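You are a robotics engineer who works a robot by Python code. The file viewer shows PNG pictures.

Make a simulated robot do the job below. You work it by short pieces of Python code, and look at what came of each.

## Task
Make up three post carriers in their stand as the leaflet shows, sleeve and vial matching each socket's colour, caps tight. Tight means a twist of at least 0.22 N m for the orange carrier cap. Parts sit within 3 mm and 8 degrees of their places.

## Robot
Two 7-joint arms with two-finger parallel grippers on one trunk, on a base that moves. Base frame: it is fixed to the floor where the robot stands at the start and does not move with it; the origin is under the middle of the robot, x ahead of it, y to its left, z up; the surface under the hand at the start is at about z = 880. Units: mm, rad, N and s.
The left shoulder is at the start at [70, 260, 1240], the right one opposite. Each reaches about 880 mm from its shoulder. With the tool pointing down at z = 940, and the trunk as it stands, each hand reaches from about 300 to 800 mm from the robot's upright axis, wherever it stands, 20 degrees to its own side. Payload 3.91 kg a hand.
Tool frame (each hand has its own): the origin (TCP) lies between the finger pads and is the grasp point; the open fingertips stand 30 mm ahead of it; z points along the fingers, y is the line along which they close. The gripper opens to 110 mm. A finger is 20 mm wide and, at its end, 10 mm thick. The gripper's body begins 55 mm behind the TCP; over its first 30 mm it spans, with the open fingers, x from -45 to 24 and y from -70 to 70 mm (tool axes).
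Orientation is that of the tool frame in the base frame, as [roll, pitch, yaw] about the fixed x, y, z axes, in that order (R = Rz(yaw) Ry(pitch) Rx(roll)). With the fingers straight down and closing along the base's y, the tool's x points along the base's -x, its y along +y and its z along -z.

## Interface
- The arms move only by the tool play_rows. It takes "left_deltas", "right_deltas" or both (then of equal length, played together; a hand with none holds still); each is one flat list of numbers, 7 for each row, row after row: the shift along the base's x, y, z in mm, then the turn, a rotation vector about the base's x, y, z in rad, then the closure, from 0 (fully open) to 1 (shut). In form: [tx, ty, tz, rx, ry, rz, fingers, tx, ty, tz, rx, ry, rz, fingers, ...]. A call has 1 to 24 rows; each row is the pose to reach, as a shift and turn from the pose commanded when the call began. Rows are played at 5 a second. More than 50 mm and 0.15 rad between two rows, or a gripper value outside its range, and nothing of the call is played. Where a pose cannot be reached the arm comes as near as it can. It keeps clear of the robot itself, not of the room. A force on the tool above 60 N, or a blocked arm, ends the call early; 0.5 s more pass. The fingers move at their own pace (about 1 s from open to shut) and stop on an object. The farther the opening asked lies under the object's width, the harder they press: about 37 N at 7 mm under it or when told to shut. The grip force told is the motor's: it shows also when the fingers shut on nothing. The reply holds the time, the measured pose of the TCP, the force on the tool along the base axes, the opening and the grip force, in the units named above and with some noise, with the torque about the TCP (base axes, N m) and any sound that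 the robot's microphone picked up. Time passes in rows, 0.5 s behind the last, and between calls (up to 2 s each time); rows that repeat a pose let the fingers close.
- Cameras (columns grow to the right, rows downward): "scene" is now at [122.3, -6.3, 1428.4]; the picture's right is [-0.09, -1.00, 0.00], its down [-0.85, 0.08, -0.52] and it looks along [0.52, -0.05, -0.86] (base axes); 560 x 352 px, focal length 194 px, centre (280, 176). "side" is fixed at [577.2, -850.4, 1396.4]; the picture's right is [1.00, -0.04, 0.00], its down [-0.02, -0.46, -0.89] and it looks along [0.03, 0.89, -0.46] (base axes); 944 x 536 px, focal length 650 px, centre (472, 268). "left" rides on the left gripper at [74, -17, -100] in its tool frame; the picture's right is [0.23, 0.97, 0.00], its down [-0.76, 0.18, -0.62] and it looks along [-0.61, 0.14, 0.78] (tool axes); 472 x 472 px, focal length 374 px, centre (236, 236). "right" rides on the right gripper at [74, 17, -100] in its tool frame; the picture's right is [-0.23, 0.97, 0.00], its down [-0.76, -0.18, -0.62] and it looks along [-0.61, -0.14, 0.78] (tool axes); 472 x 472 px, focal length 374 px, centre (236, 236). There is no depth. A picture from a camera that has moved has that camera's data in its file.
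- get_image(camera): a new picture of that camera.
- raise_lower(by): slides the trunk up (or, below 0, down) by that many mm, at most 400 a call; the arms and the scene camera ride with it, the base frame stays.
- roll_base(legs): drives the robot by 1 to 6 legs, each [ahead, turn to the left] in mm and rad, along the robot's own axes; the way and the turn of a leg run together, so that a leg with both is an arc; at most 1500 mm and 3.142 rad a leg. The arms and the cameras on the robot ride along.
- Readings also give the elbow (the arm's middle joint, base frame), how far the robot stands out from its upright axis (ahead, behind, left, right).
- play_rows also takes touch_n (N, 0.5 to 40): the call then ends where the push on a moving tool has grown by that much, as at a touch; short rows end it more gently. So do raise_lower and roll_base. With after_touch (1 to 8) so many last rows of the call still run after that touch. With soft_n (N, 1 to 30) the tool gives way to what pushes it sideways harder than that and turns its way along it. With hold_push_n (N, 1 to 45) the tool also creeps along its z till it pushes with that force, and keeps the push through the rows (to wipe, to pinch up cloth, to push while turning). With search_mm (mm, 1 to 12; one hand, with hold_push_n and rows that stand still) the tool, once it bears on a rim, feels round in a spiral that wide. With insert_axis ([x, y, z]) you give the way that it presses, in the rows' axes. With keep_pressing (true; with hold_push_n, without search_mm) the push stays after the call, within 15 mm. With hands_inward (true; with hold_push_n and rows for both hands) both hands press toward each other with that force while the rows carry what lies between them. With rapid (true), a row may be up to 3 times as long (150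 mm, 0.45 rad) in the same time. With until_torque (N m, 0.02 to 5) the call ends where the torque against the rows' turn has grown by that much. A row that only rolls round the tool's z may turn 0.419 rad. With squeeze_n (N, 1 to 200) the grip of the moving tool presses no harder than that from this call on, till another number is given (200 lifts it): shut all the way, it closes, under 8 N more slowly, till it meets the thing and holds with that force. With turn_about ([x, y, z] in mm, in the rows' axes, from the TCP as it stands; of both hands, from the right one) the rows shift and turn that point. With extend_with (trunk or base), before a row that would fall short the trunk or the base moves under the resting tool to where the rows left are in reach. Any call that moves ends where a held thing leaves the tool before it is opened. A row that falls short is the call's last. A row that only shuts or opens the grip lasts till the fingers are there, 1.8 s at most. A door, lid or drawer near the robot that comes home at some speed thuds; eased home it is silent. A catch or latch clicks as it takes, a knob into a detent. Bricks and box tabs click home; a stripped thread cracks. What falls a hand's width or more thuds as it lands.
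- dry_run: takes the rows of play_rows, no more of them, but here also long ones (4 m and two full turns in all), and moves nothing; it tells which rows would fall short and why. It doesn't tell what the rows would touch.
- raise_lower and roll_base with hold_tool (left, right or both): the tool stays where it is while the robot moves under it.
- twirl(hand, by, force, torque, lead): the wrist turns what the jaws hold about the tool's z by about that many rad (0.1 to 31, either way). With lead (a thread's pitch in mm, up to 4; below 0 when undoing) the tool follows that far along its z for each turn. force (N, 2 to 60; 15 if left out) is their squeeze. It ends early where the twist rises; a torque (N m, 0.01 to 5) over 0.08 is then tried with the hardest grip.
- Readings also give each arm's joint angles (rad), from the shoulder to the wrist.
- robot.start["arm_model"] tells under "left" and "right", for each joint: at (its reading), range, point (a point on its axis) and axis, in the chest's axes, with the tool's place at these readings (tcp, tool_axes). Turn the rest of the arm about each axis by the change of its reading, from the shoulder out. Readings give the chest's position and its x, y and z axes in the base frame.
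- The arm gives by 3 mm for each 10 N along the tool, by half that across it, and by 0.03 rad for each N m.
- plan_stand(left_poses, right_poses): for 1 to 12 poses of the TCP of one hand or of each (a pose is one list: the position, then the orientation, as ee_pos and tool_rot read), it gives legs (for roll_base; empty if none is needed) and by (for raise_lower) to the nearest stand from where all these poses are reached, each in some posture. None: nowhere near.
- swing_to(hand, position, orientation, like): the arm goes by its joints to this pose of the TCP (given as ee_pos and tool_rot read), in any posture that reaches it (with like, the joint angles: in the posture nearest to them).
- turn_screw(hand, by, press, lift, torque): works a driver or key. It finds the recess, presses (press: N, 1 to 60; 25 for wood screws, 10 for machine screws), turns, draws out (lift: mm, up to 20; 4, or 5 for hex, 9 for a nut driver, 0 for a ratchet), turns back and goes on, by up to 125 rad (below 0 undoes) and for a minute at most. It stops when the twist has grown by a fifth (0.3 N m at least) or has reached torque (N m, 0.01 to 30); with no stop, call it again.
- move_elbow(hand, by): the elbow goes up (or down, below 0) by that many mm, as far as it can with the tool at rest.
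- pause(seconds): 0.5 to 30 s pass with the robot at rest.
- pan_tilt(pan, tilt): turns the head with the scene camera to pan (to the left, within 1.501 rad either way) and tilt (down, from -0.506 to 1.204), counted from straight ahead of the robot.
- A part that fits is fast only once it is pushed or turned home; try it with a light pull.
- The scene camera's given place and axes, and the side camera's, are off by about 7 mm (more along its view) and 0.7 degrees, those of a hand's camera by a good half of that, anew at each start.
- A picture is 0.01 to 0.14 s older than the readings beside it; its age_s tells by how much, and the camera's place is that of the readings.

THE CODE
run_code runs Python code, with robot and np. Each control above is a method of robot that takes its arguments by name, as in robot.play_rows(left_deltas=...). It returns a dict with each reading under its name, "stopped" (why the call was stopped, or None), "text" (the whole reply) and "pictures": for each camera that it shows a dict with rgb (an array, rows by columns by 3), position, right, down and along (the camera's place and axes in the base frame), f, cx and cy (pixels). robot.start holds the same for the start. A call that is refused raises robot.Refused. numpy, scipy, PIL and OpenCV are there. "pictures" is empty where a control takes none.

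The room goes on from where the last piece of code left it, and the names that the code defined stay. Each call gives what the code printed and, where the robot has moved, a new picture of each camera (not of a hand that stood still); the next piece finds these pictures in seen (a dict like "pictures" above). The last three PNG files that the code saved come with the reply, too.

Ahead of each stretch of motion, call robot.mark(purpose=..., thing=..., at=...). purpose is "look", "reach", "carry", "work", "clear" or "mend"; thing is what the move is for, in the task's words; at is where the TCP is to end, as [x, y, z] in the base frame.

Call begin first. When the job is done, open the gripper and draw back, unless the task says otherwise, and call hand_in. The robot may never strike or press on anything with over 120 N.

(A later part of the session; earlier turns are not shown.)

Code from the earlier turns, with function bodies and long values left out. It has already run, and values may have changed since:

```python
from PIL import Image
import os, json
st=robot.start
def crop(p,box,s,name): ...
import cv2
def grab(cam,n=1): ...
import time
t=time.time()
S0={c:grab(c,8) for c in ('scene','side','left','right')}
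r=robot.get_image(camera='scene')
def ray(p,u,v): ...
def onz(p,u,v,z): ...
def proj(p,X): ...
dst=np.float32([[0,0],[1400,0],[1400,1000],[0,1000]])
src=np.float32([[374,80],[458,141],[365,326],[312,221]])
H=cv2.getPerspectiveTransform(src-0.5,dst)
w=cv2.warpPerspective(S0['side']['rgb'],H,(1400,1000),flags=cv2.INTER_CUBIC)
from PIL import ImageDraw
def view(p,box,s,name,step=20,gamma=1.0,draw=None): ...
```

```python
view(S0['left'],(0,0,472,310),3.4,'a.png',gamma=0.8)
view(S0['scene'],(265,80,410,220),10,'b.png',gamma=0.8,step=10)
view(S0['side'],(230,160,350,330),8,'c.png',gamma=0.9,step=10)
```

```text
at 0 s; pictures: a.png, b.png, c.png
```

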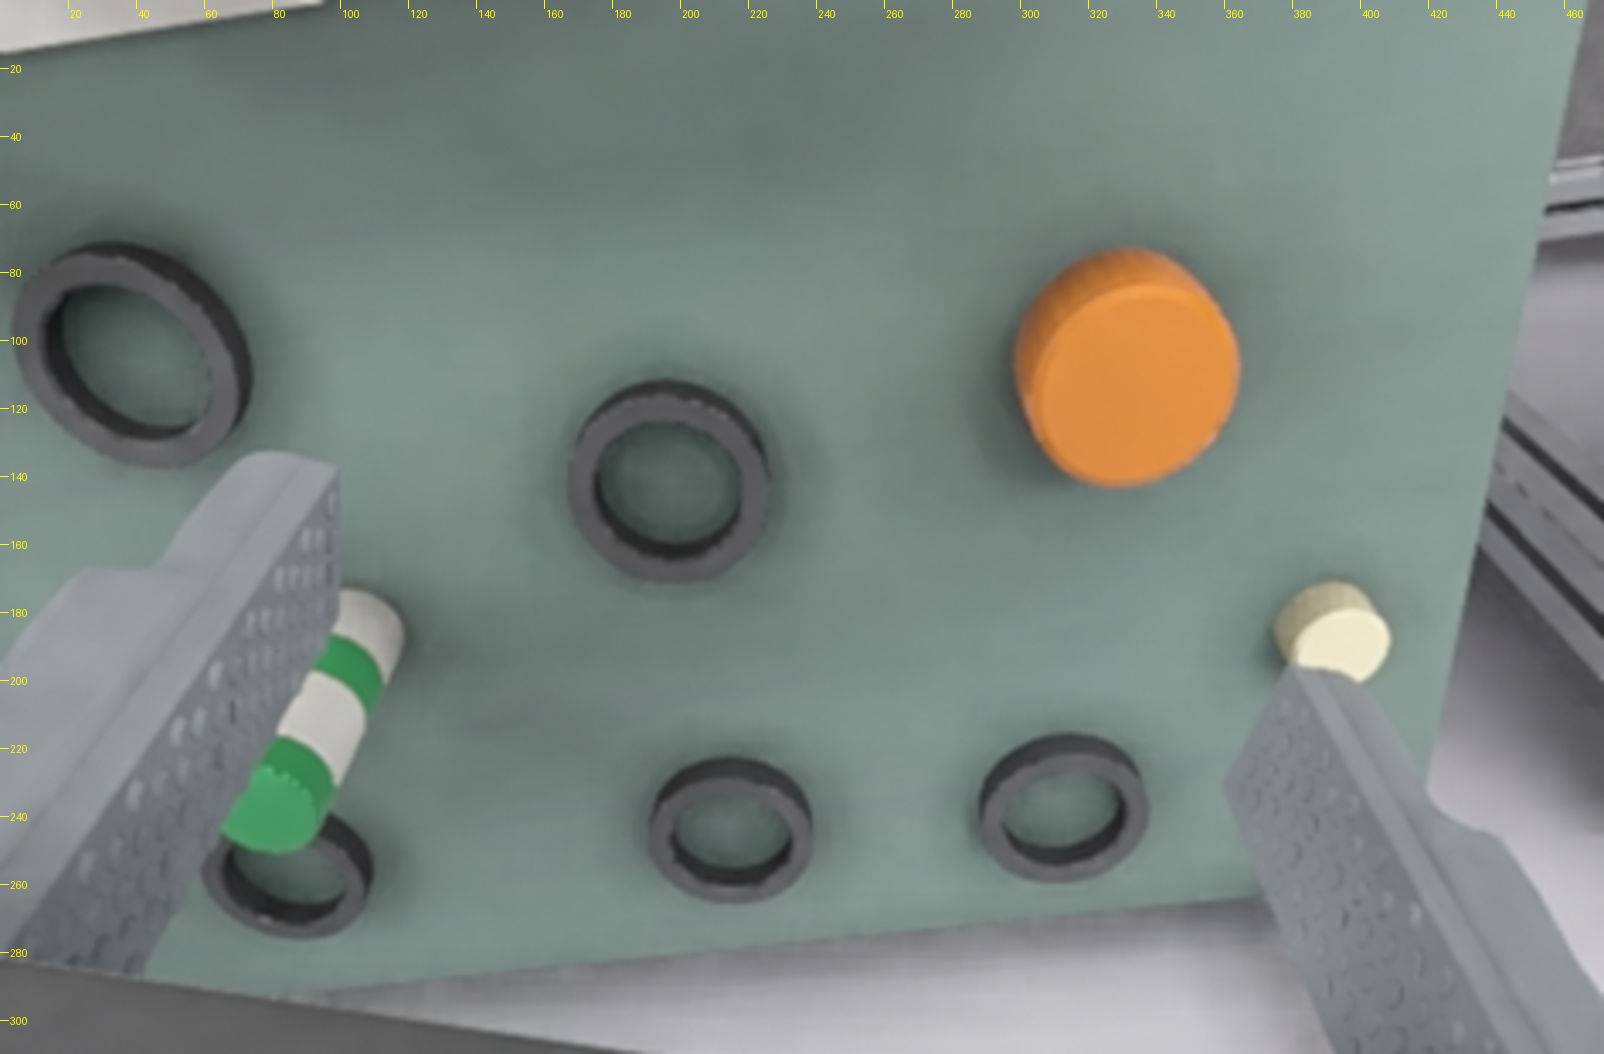

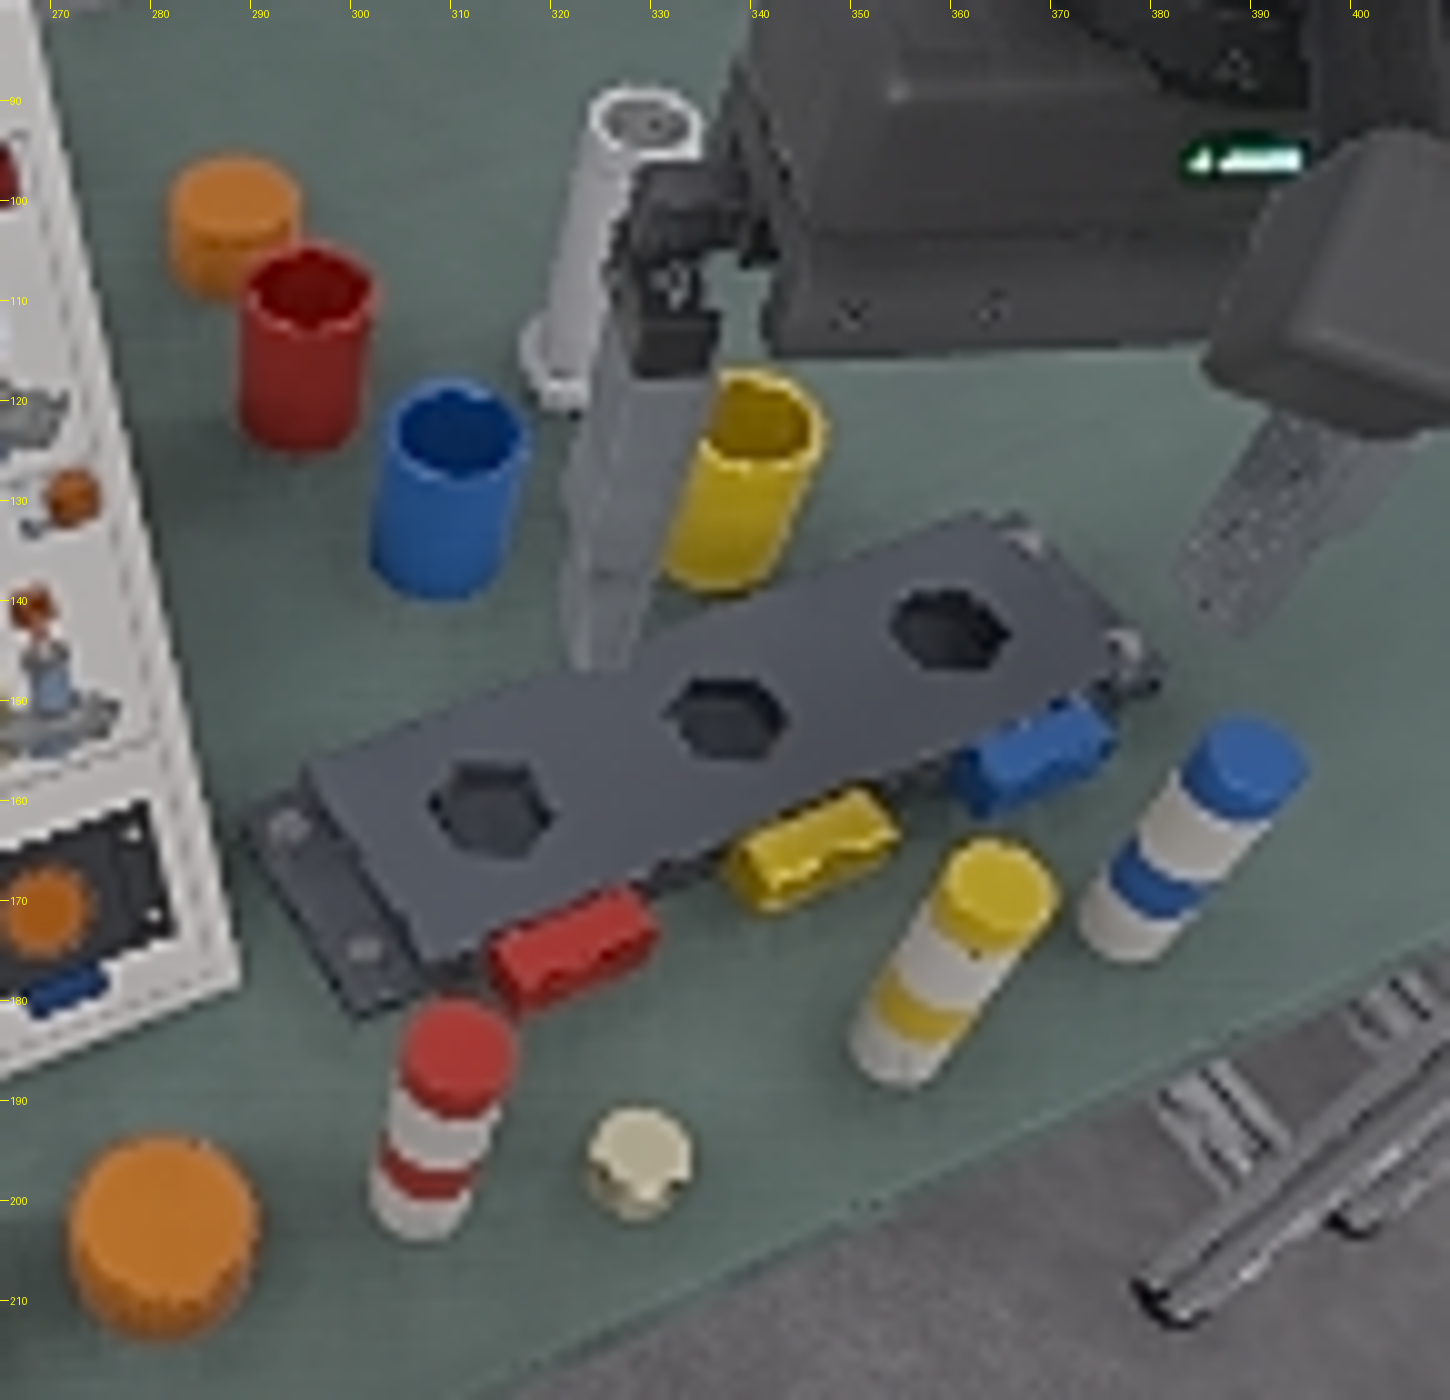

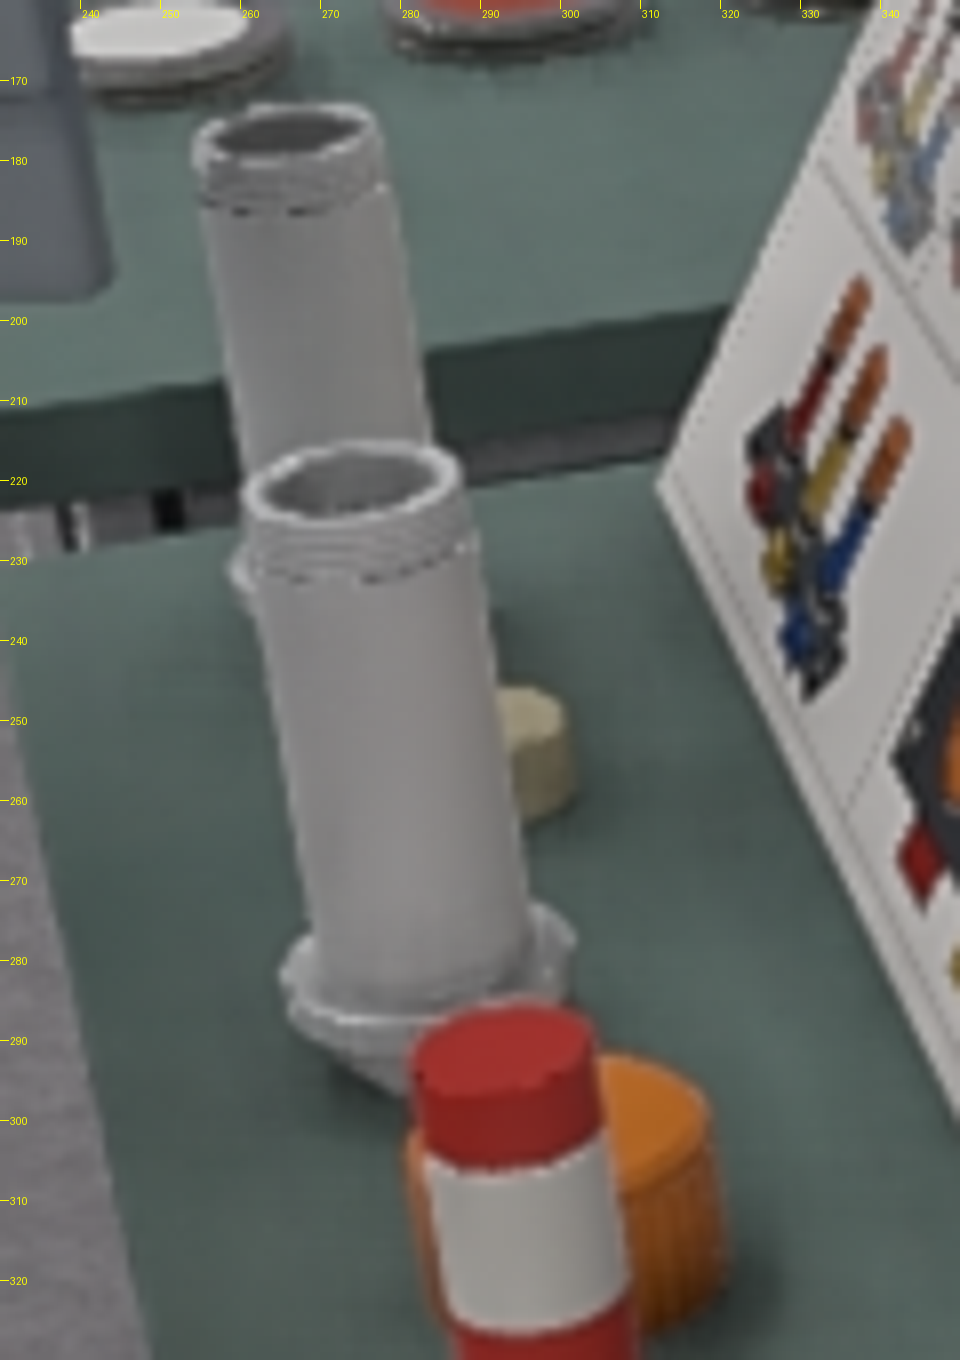

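```python
view(S0['scene'],(135,170,300,270),9,'a.png',gamma=0.8,step=10)
view(S0['scene'],(0,0,560,352),2.8,'b.png',gamma=0.6,step=20)
view(S0['side'],(0,0,944,536),1.7,'c.png',gamma=0.6,step=40)
```

```text
at 0 s; pictures: a.png, b.png, c.png
```

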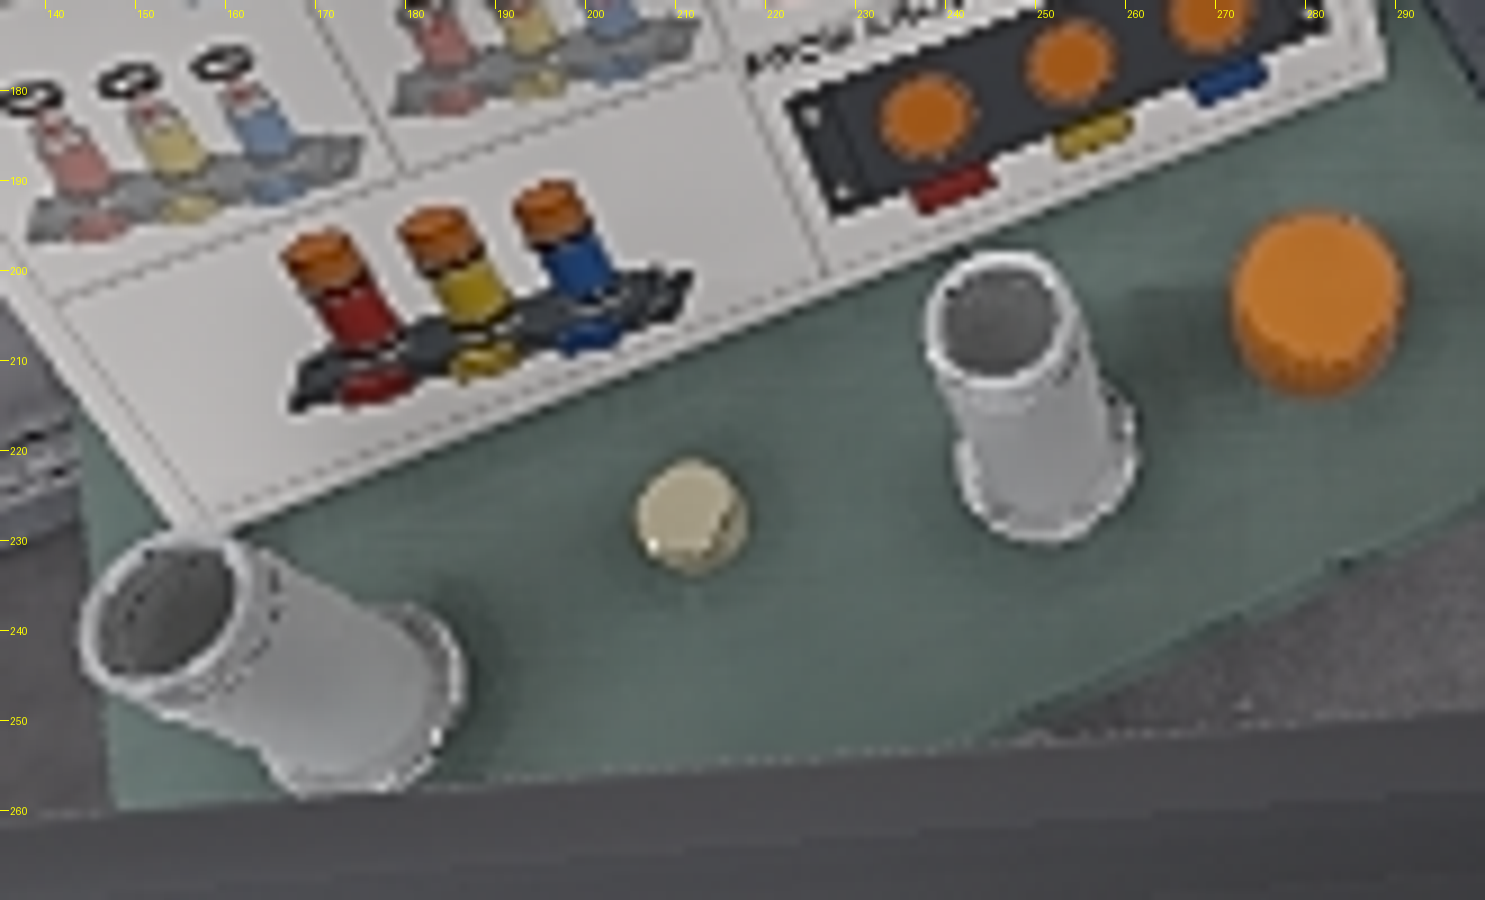

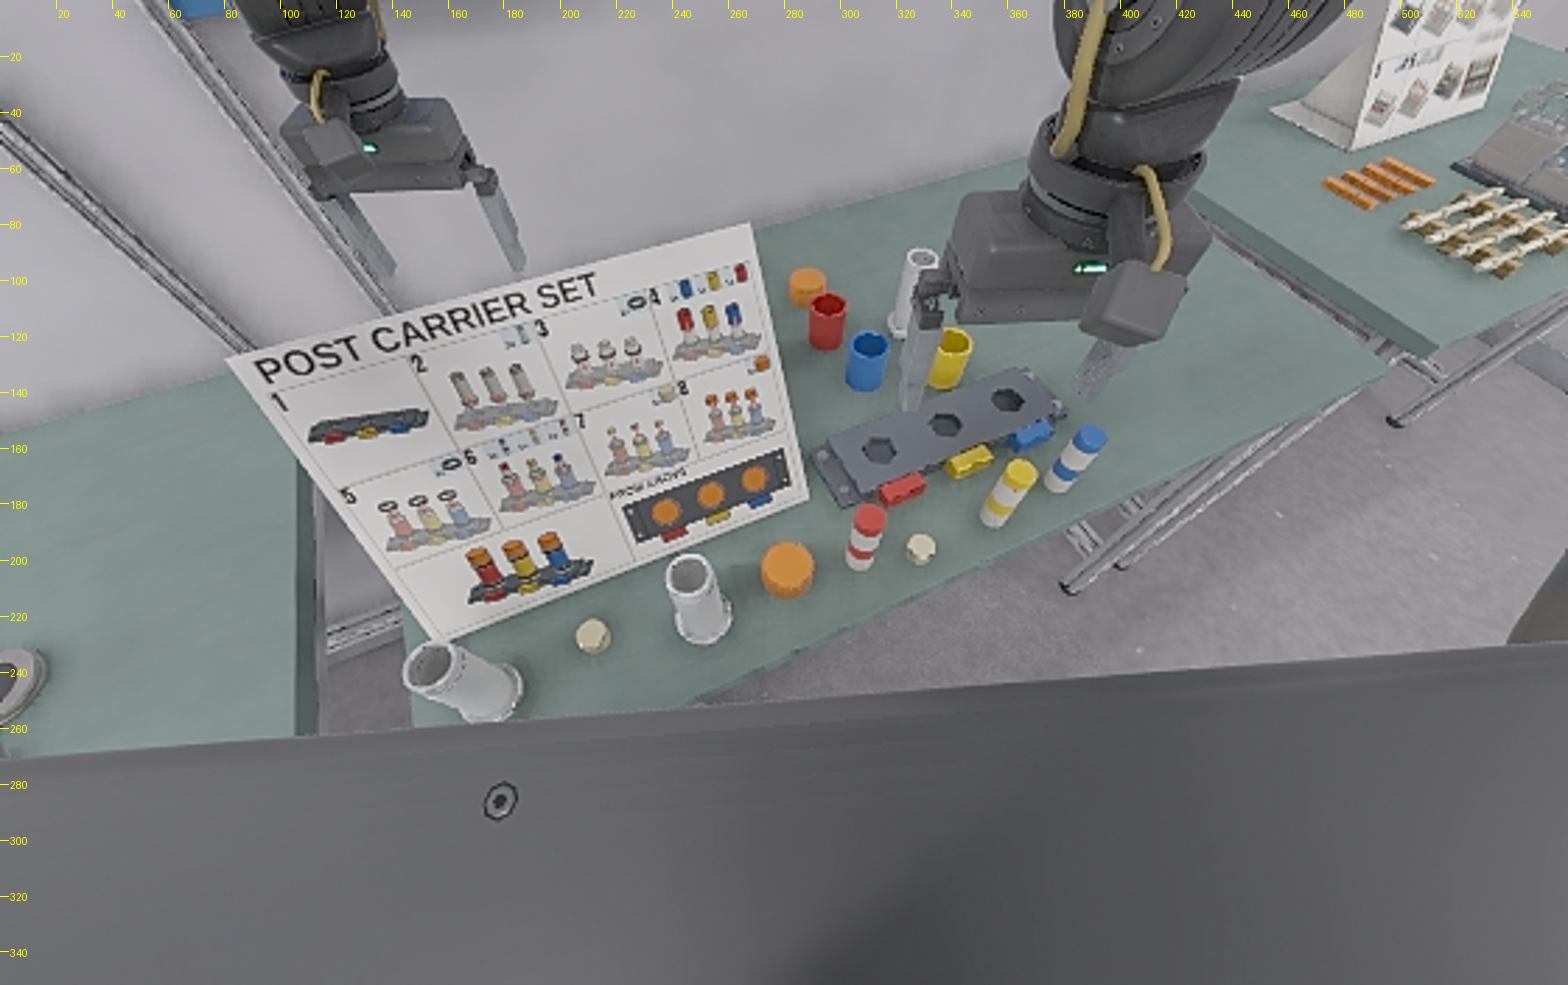

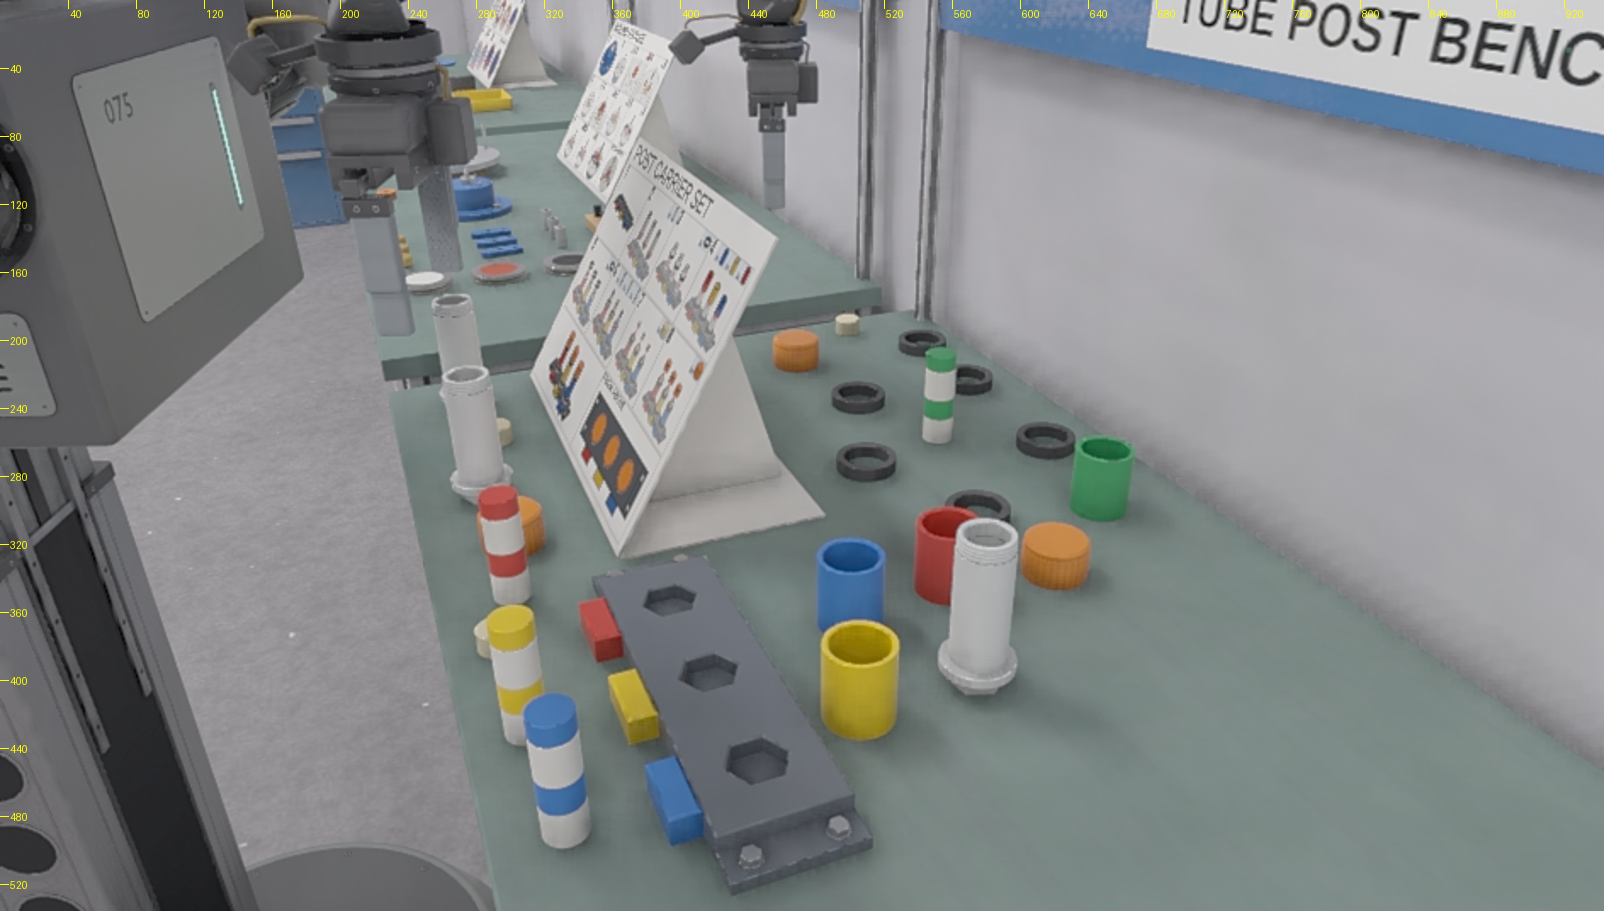

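```python
from scipy.optimize import least_squares
from scipy.spatial.transform import Rotation as Rot
np.set_printoptions(precision=2,suppress=True,linewidth=160)
obs={
'side':{'sR':(394.3,353.0),'sY':(417.2,395.4),'sB':(445.7,447.2),'vR':(293.2,292.6),'vY':(300.4,363.8),'vB':(323.4,417.8),'slB':(500.8,327.4),'slY':(506.4,379),
 'b1':(362,337.2),'b2':(400.6,328.2),'b3':(442,501.6),'b4':(493.8,484.6),'lBR':(364,327.6),'slR':(558.3,307.3),'capB':(621.8,318),'bodyC':(581,314.2),'bodyB':(274.2,220.4),'bodyA':(265.8,176.6),
 'capA':(299.5,300.5),'capC':(468.4,199),'plugC':(498.6,187.3),'r1':(510,269.6),'r2':(505.2,231),'r3':(570,220.6),'r4':(543,199.6),'r5':(615.4,256.4),'r6':(575.8,297.5),'vG':(553.8,207.8),'slG':(650.4,264),'lBL':(311.8,221),'lTR':(457.5,141),'lTL':(374,80),'plugB':(292.6,250),'plugA':(290.5,370.5)},
'right':{'sR':(276,169.7),'sY':(210,207.1),'sB':(153.1,240.6),'vR':(309.3,58.8),'vY':(135.5,151),'slB':(292,276.8),'slY':(212.8,289.3),'b1':(313.3,118.8),'b2':(335,157.5),'b4':(134,268.8),'plugA':(228,57.5),'lBR':(349.5,103.8)},
'scene':{'sR':(314.1,161),'sY':(337.7,151.8),'sB':(360,143),'vR':(311,185),'vY':(365,168.5),'vB':(390,156),'slB':(311,123),'slY':(341.2,122),'slR':(296,108.8),'capB':(288.5,99.5),'bodyC':(329.7,92.4),'capA':(281.3,201.7),'plugA':(329.1,195.3),'b1':(301.5,174.8),'b2':(293.8,162.6),'lBR':(289,178.5),'bodyB':(246,205.4),'bodyA':(153.2,238),'plugB':(211,226.3),'lTR':(268,79.5),'lTL':(80.5,127.8),'lBL':(157,230)},
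'left':{'capC':(334,113.5),'plugC':(394.6,190),'r1':(37,106),'r2':(196.3,143.5),'r3':(215,246.5),'r4':(312.8,240),'r5':(84.5,258.5),'vG':(79.5,238)}}
names=sorted({k for c in obs for k in obs[c]})
cams=list(obs)
def adj(p,x):
    q=dict(p); R=Rot.from_rotvec(x[3:6]).as_matrix()
    M=np.stack([p['right'],p['down'],p['along']],1); U,_,Vt=np.linalg.svd(M); M=R@U@Vt
    q['position']=np.array(p['position'])+x[:3]; q['right'],q['down'],q['along']=M.T
    return q
X0=np.array([onz(S0['side'],*obs['side'][n],920) for n in names])
groups=[['sR','sY','sB'],['vR','vY','vB','vG'],['slB','slY','slR','slG'],['b1','b2','b3','b4'],['capA','capB','capC'],['bodyA','bodyB','bodyC'],['plugA','plugB','plugC'],['r1','r2','r3','r4','r5','r6'],['lBR','lBL'],['lTR','lTL']]
def res(x):
    C={c:adj(S0[c],x[6*i:6*i+6]) for i,c in enumerate(cams)}
    X=dict(zip(names,x[24:].reshape(-1,3)))
    r=[]
    for i,c in enumerate(cams):
        for n,uv in obs[c].items(): r+=list((proj(C[c],X[n])-uv)/0.5)
        s=1 if c in('side','scene') else 0.55
        r+=list(x[6*i:6*i+3]/(5*s))+list(x[6*i+3:6*i+6]/(0.008*s))
    for g in groups:
        for n in g[1:]: r.append((X[n][2]-X[g[0]][2])/0.2)
    r.append((X['lBR'][2]-882)/2)
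    return np.array(r)
sol=least_squares(res,np.r_[np.zeros(24),X0.ravel()],loss='soft_l1',x_scale='jac')
x=sol.x; print(np.sqrt(np.mean(sol.fun**2)))
for i,c in enumerate(cams): print(c,x[6*i:6*i+3],np.degrees(x[6*i+3:6*i+6]))
P0=dict(zip(names,x[24:].reshape(-1,3)))
C0={c:adj(S0[c],x[6*i:6*i+6]) for i,c in enumerate(cams)}
for n in names: print(n,P0[n],{c:np.round(proj(C0[c],P0[n])-obs[c][n],1) for c in cams if n in obs[c]})
for i in range(5):
    r=robot.get_image(camera='right'); p=r['pictures']['right']; print(p['position'],np.array(p['along'])*1000,list(r.keys()))
```

```text
0.5251111510858342
side [-0.55 -1.8  -1.42] [-0.07  0.27  0.18]
right [1.4  1.45 1.24] [ 0.06 -0.32  0.15]
scene [-6.99  4.83  4.31] [-0.24 -0.49  1.08]
left [ 0.15 -2.43 -3.35] [ 0.09  0.08 -0.31]
b1 [447.62 -97.19 893.34] {'side': array([ 0.1, -0.2]), 'right': array([-0.1, -0. ]), 'scene': array([ 0., -0.])}
b2 [499.35 -77.2  893.34] {'side': array([-0.1,  0.1]), 'right': array([ 0., -0.]), 'scene': array([-0. , -0.3])}
b3 [ 560.13 -391.79  893.34] {'side': array([-0., -0.])}
b4 [ 612.41 -371.95  893.35] {'side': array([-0.1,  0.1]), 'right': array([0.2, 0.1])}
bodyA [ 242.61  265.25 1000.35] {'side': array([-0.2, -0.2]), 'scene': array([-0. , -0.3])}
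bodyB [ 304.76   65.35 1000.36] {'side': array([0. , 0.1]), 'scene': array([-0.1,  0. ])}
bodyC [ 720.88 -221.81 1000.36] {'side': array([-0.1,  0.2]), 'scene': array([-0.3, -0.3])}
capA [348.99 -22.52 909.58] {'side': array([0.1, 0.3]), 'scene': array([-0.3,  0.1])}
capB [809.41 -88.21 909.57] {'side': array([ 0. , -0.2]), 'scene': array([0.3, 0.1])}
capC [608.02 369.94 909.57] {'side': array([-0. , -0.3]), 'left': array([-0., -0.])}
lBL [298.41 333.41 882.23] {'side': array([0. , 0.2]), 'scene': array([-0.1,  0. ])}
lBR [444.63 -56.02 882.22] {'side': array([-0.1, -0. ]), 'right': array([-0., -0.]), 'scene': array([-0. , -0.5])}
lTL [ 435.19  386.38 1141.85] {'side': array([0.4, 0.3]), 'scene': array([-0. ,  1.3])}
lTR [ 584.38   -5.06 1141.79] {'side': array([-0.1, -0.5]), 'scene': array([ 0.2, -0.2])}
plugA [ 366.73 -172.07  895.01] {'side': array([ 0.9, -0.3]), 'right': array([-0.2, -0.3]), 'scene': array([0.1, 0.1])}
plugB [294.87 178.12 895.02] {'side': array([-0. ,  0.2]), 'scene': array([-0.1, -0.1])}
plugC [675.86 469.43 895.01] {'side': array([-0.1,  0.1]), 'left': array([-0. ,  0.1])}
r1 [669.43 103.38 888.53] {'side': array([-0.1, -0.5]), 'left': array([-0.1,  0.1])}
r2 [673.39 254.8  888.55] {'side': array([-0.1,  0.4]), 'left': array([0. , 0.1])}
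r3 [801.75 298.17 888.52] {'side': array([-0.5,  0.3]), 'left': array([-0. ,  0.4])}
r4 [764.98 410.91 888.53] {'side': array([-0., -0.]), 'left': array([-0.,  0.])}
r5 [856.12 142.4  888.56] {'side': array([0.3, 0. ]), 'left': array([ 0.1, -0.3])}
r6 [762.78   5.94 888.53] {'side': array([0., 0.])}
sB [ 563.81 -323.22  899.69] {'side': array([0. , 0.1]), 'right': array([ 0. , -0.1]), 'scene': array([-0.1,  0. ])}
sR [ 495.92 -146.07  899.67] {'side': array([-0., -0.]), 'right': array([ 0., -0.]), 'scene': array([ 0.1, -0.1])}
sY [ 529.38 -234.66  899.67] {'side': array([-0.2,  0. ]), 'right': array([0.1, 0.2]), 'scene': array([0.1, 0. ])}
slB [ 634.82 -150.79  938.79] {'side': array([-0.1,  0.1]), 'right': array([0. , 0.2]), 'scene': array([-0. ,  0.1])}
slG [875.11  16.19 938.79] {'side': array([ 0., -0.])}
slR [ 716.02 -104.77  938.8 ] {'side': array([-0. ,  0.2]), 'scene': array([-0.3, -0.2])}
slY [ 633.52 -258.04  938.78] {'side': array([-0., -0.]), 'right': array([-0.2,  0.1]), 'scene': array([-0.7,  0. ])}
vB [ 446.6  -355.38  972.09] {'side': array([ 0.1, -0.1]), 'scene': array([0.3, 0.1])}
vG [748.37 166.1  972.1 ] {'side': array([ 0.5, -0.4]), 'left': array([ 0. , -0.3])}
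vR [ 364.82 -105.04  972.11] {'side': array([-0.3, -1. ]), 'right': array([-0. ,  0.2]), 'scene': array([0.2, 0. ])}
vY [ 406.94 -267.09  972.18] {'side': array([0.2, 0.7]), 'right': array([ 0.2, -0.1]), 'scene': array([0.2, 0.3])}
[ 276.4 -146.5 1285.1] [ 607.1 -140.4 -782.1] ['stopped', 'text', 'taken', 'pictures']
[ 276.4 -146.5 1285.1] [ 607.1 -140.4 -782.1] ['stopped', 'text', 'taken', 'pictures']
[ 276.4 -146.5 1285.1] [ 607.1 -140.4 -782.1] ['stopped', 'text', 'taken', 'pictures']
[ 276.4 -146.5 1285.1] [ 607.1 -140.4 -782.1] ['stopped', 'text', 'taken', 'pictures']
[ 276.4 -146.5 1285.1] [ 607.1 -140.4 -782.1] ['stopped', 'text', 'taken', 'pictures']
at 0 s; pictures: none, as the robot has not moved
```

```python
lib=r'''
import numpy as np, cv2
from scipy.ndimage import map_coordinates
from scipy.optimize import least_squares
from scipy.spatial.transform import Rotation as Rot
def proj(p,X):
    X=np.asarray(X,float)-np.array(p['position'])
    a=X@np.array(p['along'])
    return np.stack([p['cx']+p['f']*(X@np.array(p['right']))/a,p['cy']+p['f']*(X@np.array(p['down']))/a],-1)
def solids(t,D):
    # (rin,rout,z0,z1)
    if t=='ring': return [(D['ring_ri'],D['ring_ro'],0,D['ring_h'])]
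    if t=='sleeve': return [(D['sl_ri'],D['sl_ro'],0,D['sl_h'])]
    if t=='cap': return [(0,D['cap_r'],0,D['cap_h'])]
    if t=='plug': return [(0,D['plug_r'],0,D['plug_h'])]
    if t=='vial': return [(0,D['v_r'],0,D['v_h']-D['v_ch']),(0,D['v_rc'],D['v_h']-D['v_ch'],D['v_h'])]
    if t=='body': return [(0,D['b_rf'],D['b_z1'],D['b_z2']),(D['b_ri'],D['b_ro'],D['b_z2'],D['b_h'])]
def feats(t,D):
    # circles (r,z) and wall lines (r,z0,z1)
    S=solids(t,D); C=[];L=[]
    for i,(ri,ro,z0,z1) in enumerate(S):
        if t=='body' and i==1:
            C+=[(ro,z1),(ri,z1)]; L.append((ro,z0+3,z1-14)); continue
        if t=='vial' and i==0:
            C+=[(ro,z0)]; L.append((ro,z0,z1)); continue
        C+=[(ro,z1),(ro,z0)]; L.append((ro,z0,z1))
        if ri>0: C.append((ri,z1))
        if t=='ring': C.append((ri,z0))
    return C,L
NA=48
def samples(o,D,cam):
    C,L=feats(o['t'],D); R=o.get('R',np.eye(3)); c=np.asarray(o['p'],float)
    a=np.arange(NA)*2*np.pi/NA; P=[];T=[]
    for r,z in C:
        P.append(np.c_[r*np.cos(a),r*np.sin(a),z+0*a]); T.append(np.c_[-np.sin(a),np.cos(a),0*a])
    e=R.T@(np.asarray(cam['position'])-c); d=np.hypot(e[0],e[1]); a0=np.arctan2(e[1],e[0])
    for r,z0,z1 in L:
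        n={'ring':2,'plug':2,'cap':4}.get(o['t'],10)
        da=np.arccos(min(r/d,0.999)); zz=z0+(z1-z0)*(np.arange(n)+1)/(n+1)
        for s in(-1,1):
            P.append(np.c_[r*np.cos(a0+s*da)+0*zz,r*np.sin(a0+s*da)+0*zz,zz]); T.append(np.tile([0,0,1.],(n,1)))
    return np.vstack(P)@R.T+c,np.vstack(T)@R.T
def visible(P,cam,objs,D,boxes=(),eps=0.25):
    o=np.asarray(cam['position']); d=o-P; L=np.linalg.norm(d,axis=1); d=d/L[:,None]
    ts=np.r_[np.arange(1.0,30,1.0),np.arange(30,330,3.)]
    Q=P[:,None]+d[:,None]*ts[None,:,None]; ok=np.ones(len(P),bool); inr=ts[None]<L[:,None]
    for ob in objs:
        c=np.asarray(ob['p'],float); w=c+[0,0,40]-P; 
        if np.min(np.linalg.norm(w-(w*d).sum(1)[:,None]*d,axis=1))>100: continue
        q=(Q-c)@ob.get('R',np.eye(3)); r=np.hypot(q[...,0],q[...,1])
        for ri,ro,z0,z1 in solids(ob['t'],D):
            ok&=~(inr&(r<ro-eps)&((r>ri+eps)|(ri==0))&(q[...,2]>z0+eps)&(q[...,2]<z1-eps)).any(1)
    for c,R,lo,hi in boxes:
        q=(Q-c)@R; ok&=~(inr&((q>lo)&(q<hi)).all(-1)).any(1)
    return ok
def edges(cam,P,T,w=3,minG=6,sig=None):
    im=cam['rgbf'] if 'rgbf' in cam else cam['rgb'].astype(float)
    uv=proj(cam,P); t=proj(cam,P+0.05*T)-uv; t/=np.linalg.norm(t,axis=1)[:,None]+1e-12; n=np.c_[-t[:,1],t[:,0]]
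    s=np.arange(-w-1,w+1.01,0.25); k=np.array([-1,0,1.])
    G=uv[:,None,None]+n[:,None,None]*s[None,:,None,None]+t[:,None,None]*k[None,None,:,None]
    v=np.stack([map_coordinates(im[...,c],[G[...,1]-.5,G[...,0]-.5],order=1,mode='nearest') for c in range(3)],-1).mean(2)
    g=np.linalg.norm(v[:,4:]-v[:,:-4],axis=-1); s2=s[2:-2]
    g=(g[:,:-2]+2*g[:,1:-1]+g[:,2:])/4; s2=s2[1:-1]
    pk=np.zeros_like(g,bool); pk[:,1:-1]=(g[:,1:-1]>=g[:,:-2])&(g[:,1:-1]>g[:,2:])
    sc=np.sqrt(g)*pk*np.exp(-0.5*(s2/(sig or w*0.7))**2); i=np.clip(sc.argmax(1),1,g.shape[1]-2); j=np.arange(len(P))
    a,b,c=g[j,i-1],g[j,i],g[j,i+1]; off=s2[i]+0.25*np.clip(0.5*(a-c)/(a-2*b+c-1e-9),-1,1)
    H,W=im.shape[:2]
    ok=(b>minG)&(sc.max(1)>0)&(uv[:,0]>3)&(uv[:,0]<W-3)&(uv[:,1]>3)&(uv[:,1]<H-3)
    return uv+n*off[:,None],n,ok,np.minimum(b/25,1)**0.5
def adj(p,x):
    q=dict(p); R=Rot.from_rotvec(x[3:6]).as_matrix()
    M=np.stack([p['right'],p['down'],p['along']],1); U,_,Vt=np.linalg.svd(M); M=R@U@Vt
    q['position']=np.array(p['position'])+x[:3]; q['right'],q['down'],q['along']=M.T
    return q
def hexpts(c,ap,ang,ks=range(6),n=5):
    P=[];T=[]
    for k in ks:
        a=ang+k*np.pi/3; nn=np.array([np.cos(a),np.sin(a),0]); tt=np.array([-np.sin(a),np.cos(a),0])
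        for s in np.linspace(-.7,.7,n): P.append(c+nn*ap+tt*s*ap*np.tan(np.pi/6)); T.append(tt)
    return np.array(P),np.array(T)
def linepts(a,b,n):
    a=np.array(a,float);b=np.array(b,float); s=(np.arange(n)+1)/(n+1)
    return a+(b-a)*s[:,None],np.tile((b-a)/np.linalg.norm(b-a),(n,1))
'''
open('lib.py','w').write(lib); exec(lib)
D=dict(ring_ri=21.4,ring_ro=29.3,ring_h=11,sl_ri=21.4,sl_ro=26,sl_h=59,cap_r=27.5,cap_h=30,plug_r=15,plug_h=16,v_r=14.3,v_rc=14.7,v_h=92,v_ch=16,b_rf=28.5,b_z1=10,b_z2=16,b_ri=16.5,b_ro=20.5,b_h=120)
typ=lambda n:{'r':'ring','v':'vial'}.get(n[0]) or ('sleeve' if n[:2]=='sl' else n[:-1])
OB={n:dict(t=typ(n),p=np.r_[P0[n][:2],880.]) for n in names if n[0] in 'rvcp' or n[:2]=='sl' or n[:4]=='body'}
def overlay(cam,objs,D,boxes=()):
    dr=[]
    for o in objs:
        P,T=samples(o,D,cam)
        if ((P-cam['position'])@cam['along']).min()<20: continue
        v=visible(P,cam,objs,D,boxes)
        if v.sum()>1: dr.append((P[v],(255,0,255)))
    return dr
view(C0['side'],(240,170,690,520),3.5,'a.png',gamma=0.8,draw=overlay(C0['side'],list(OB.values()),D))
view(C0['left'],(0,0,472,310),3.4,'b.png',gamma=0.8,draw=overlay(C0['left'],list(OB.values()),D))
view(C0['right'],(40,0,440,320),4,'c.png',gamma=0.8,draw=overlay(C0['right'],list(OB.values()),D))
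```

```text
at 0 s; pictures: a.png, b.png, c.png
```

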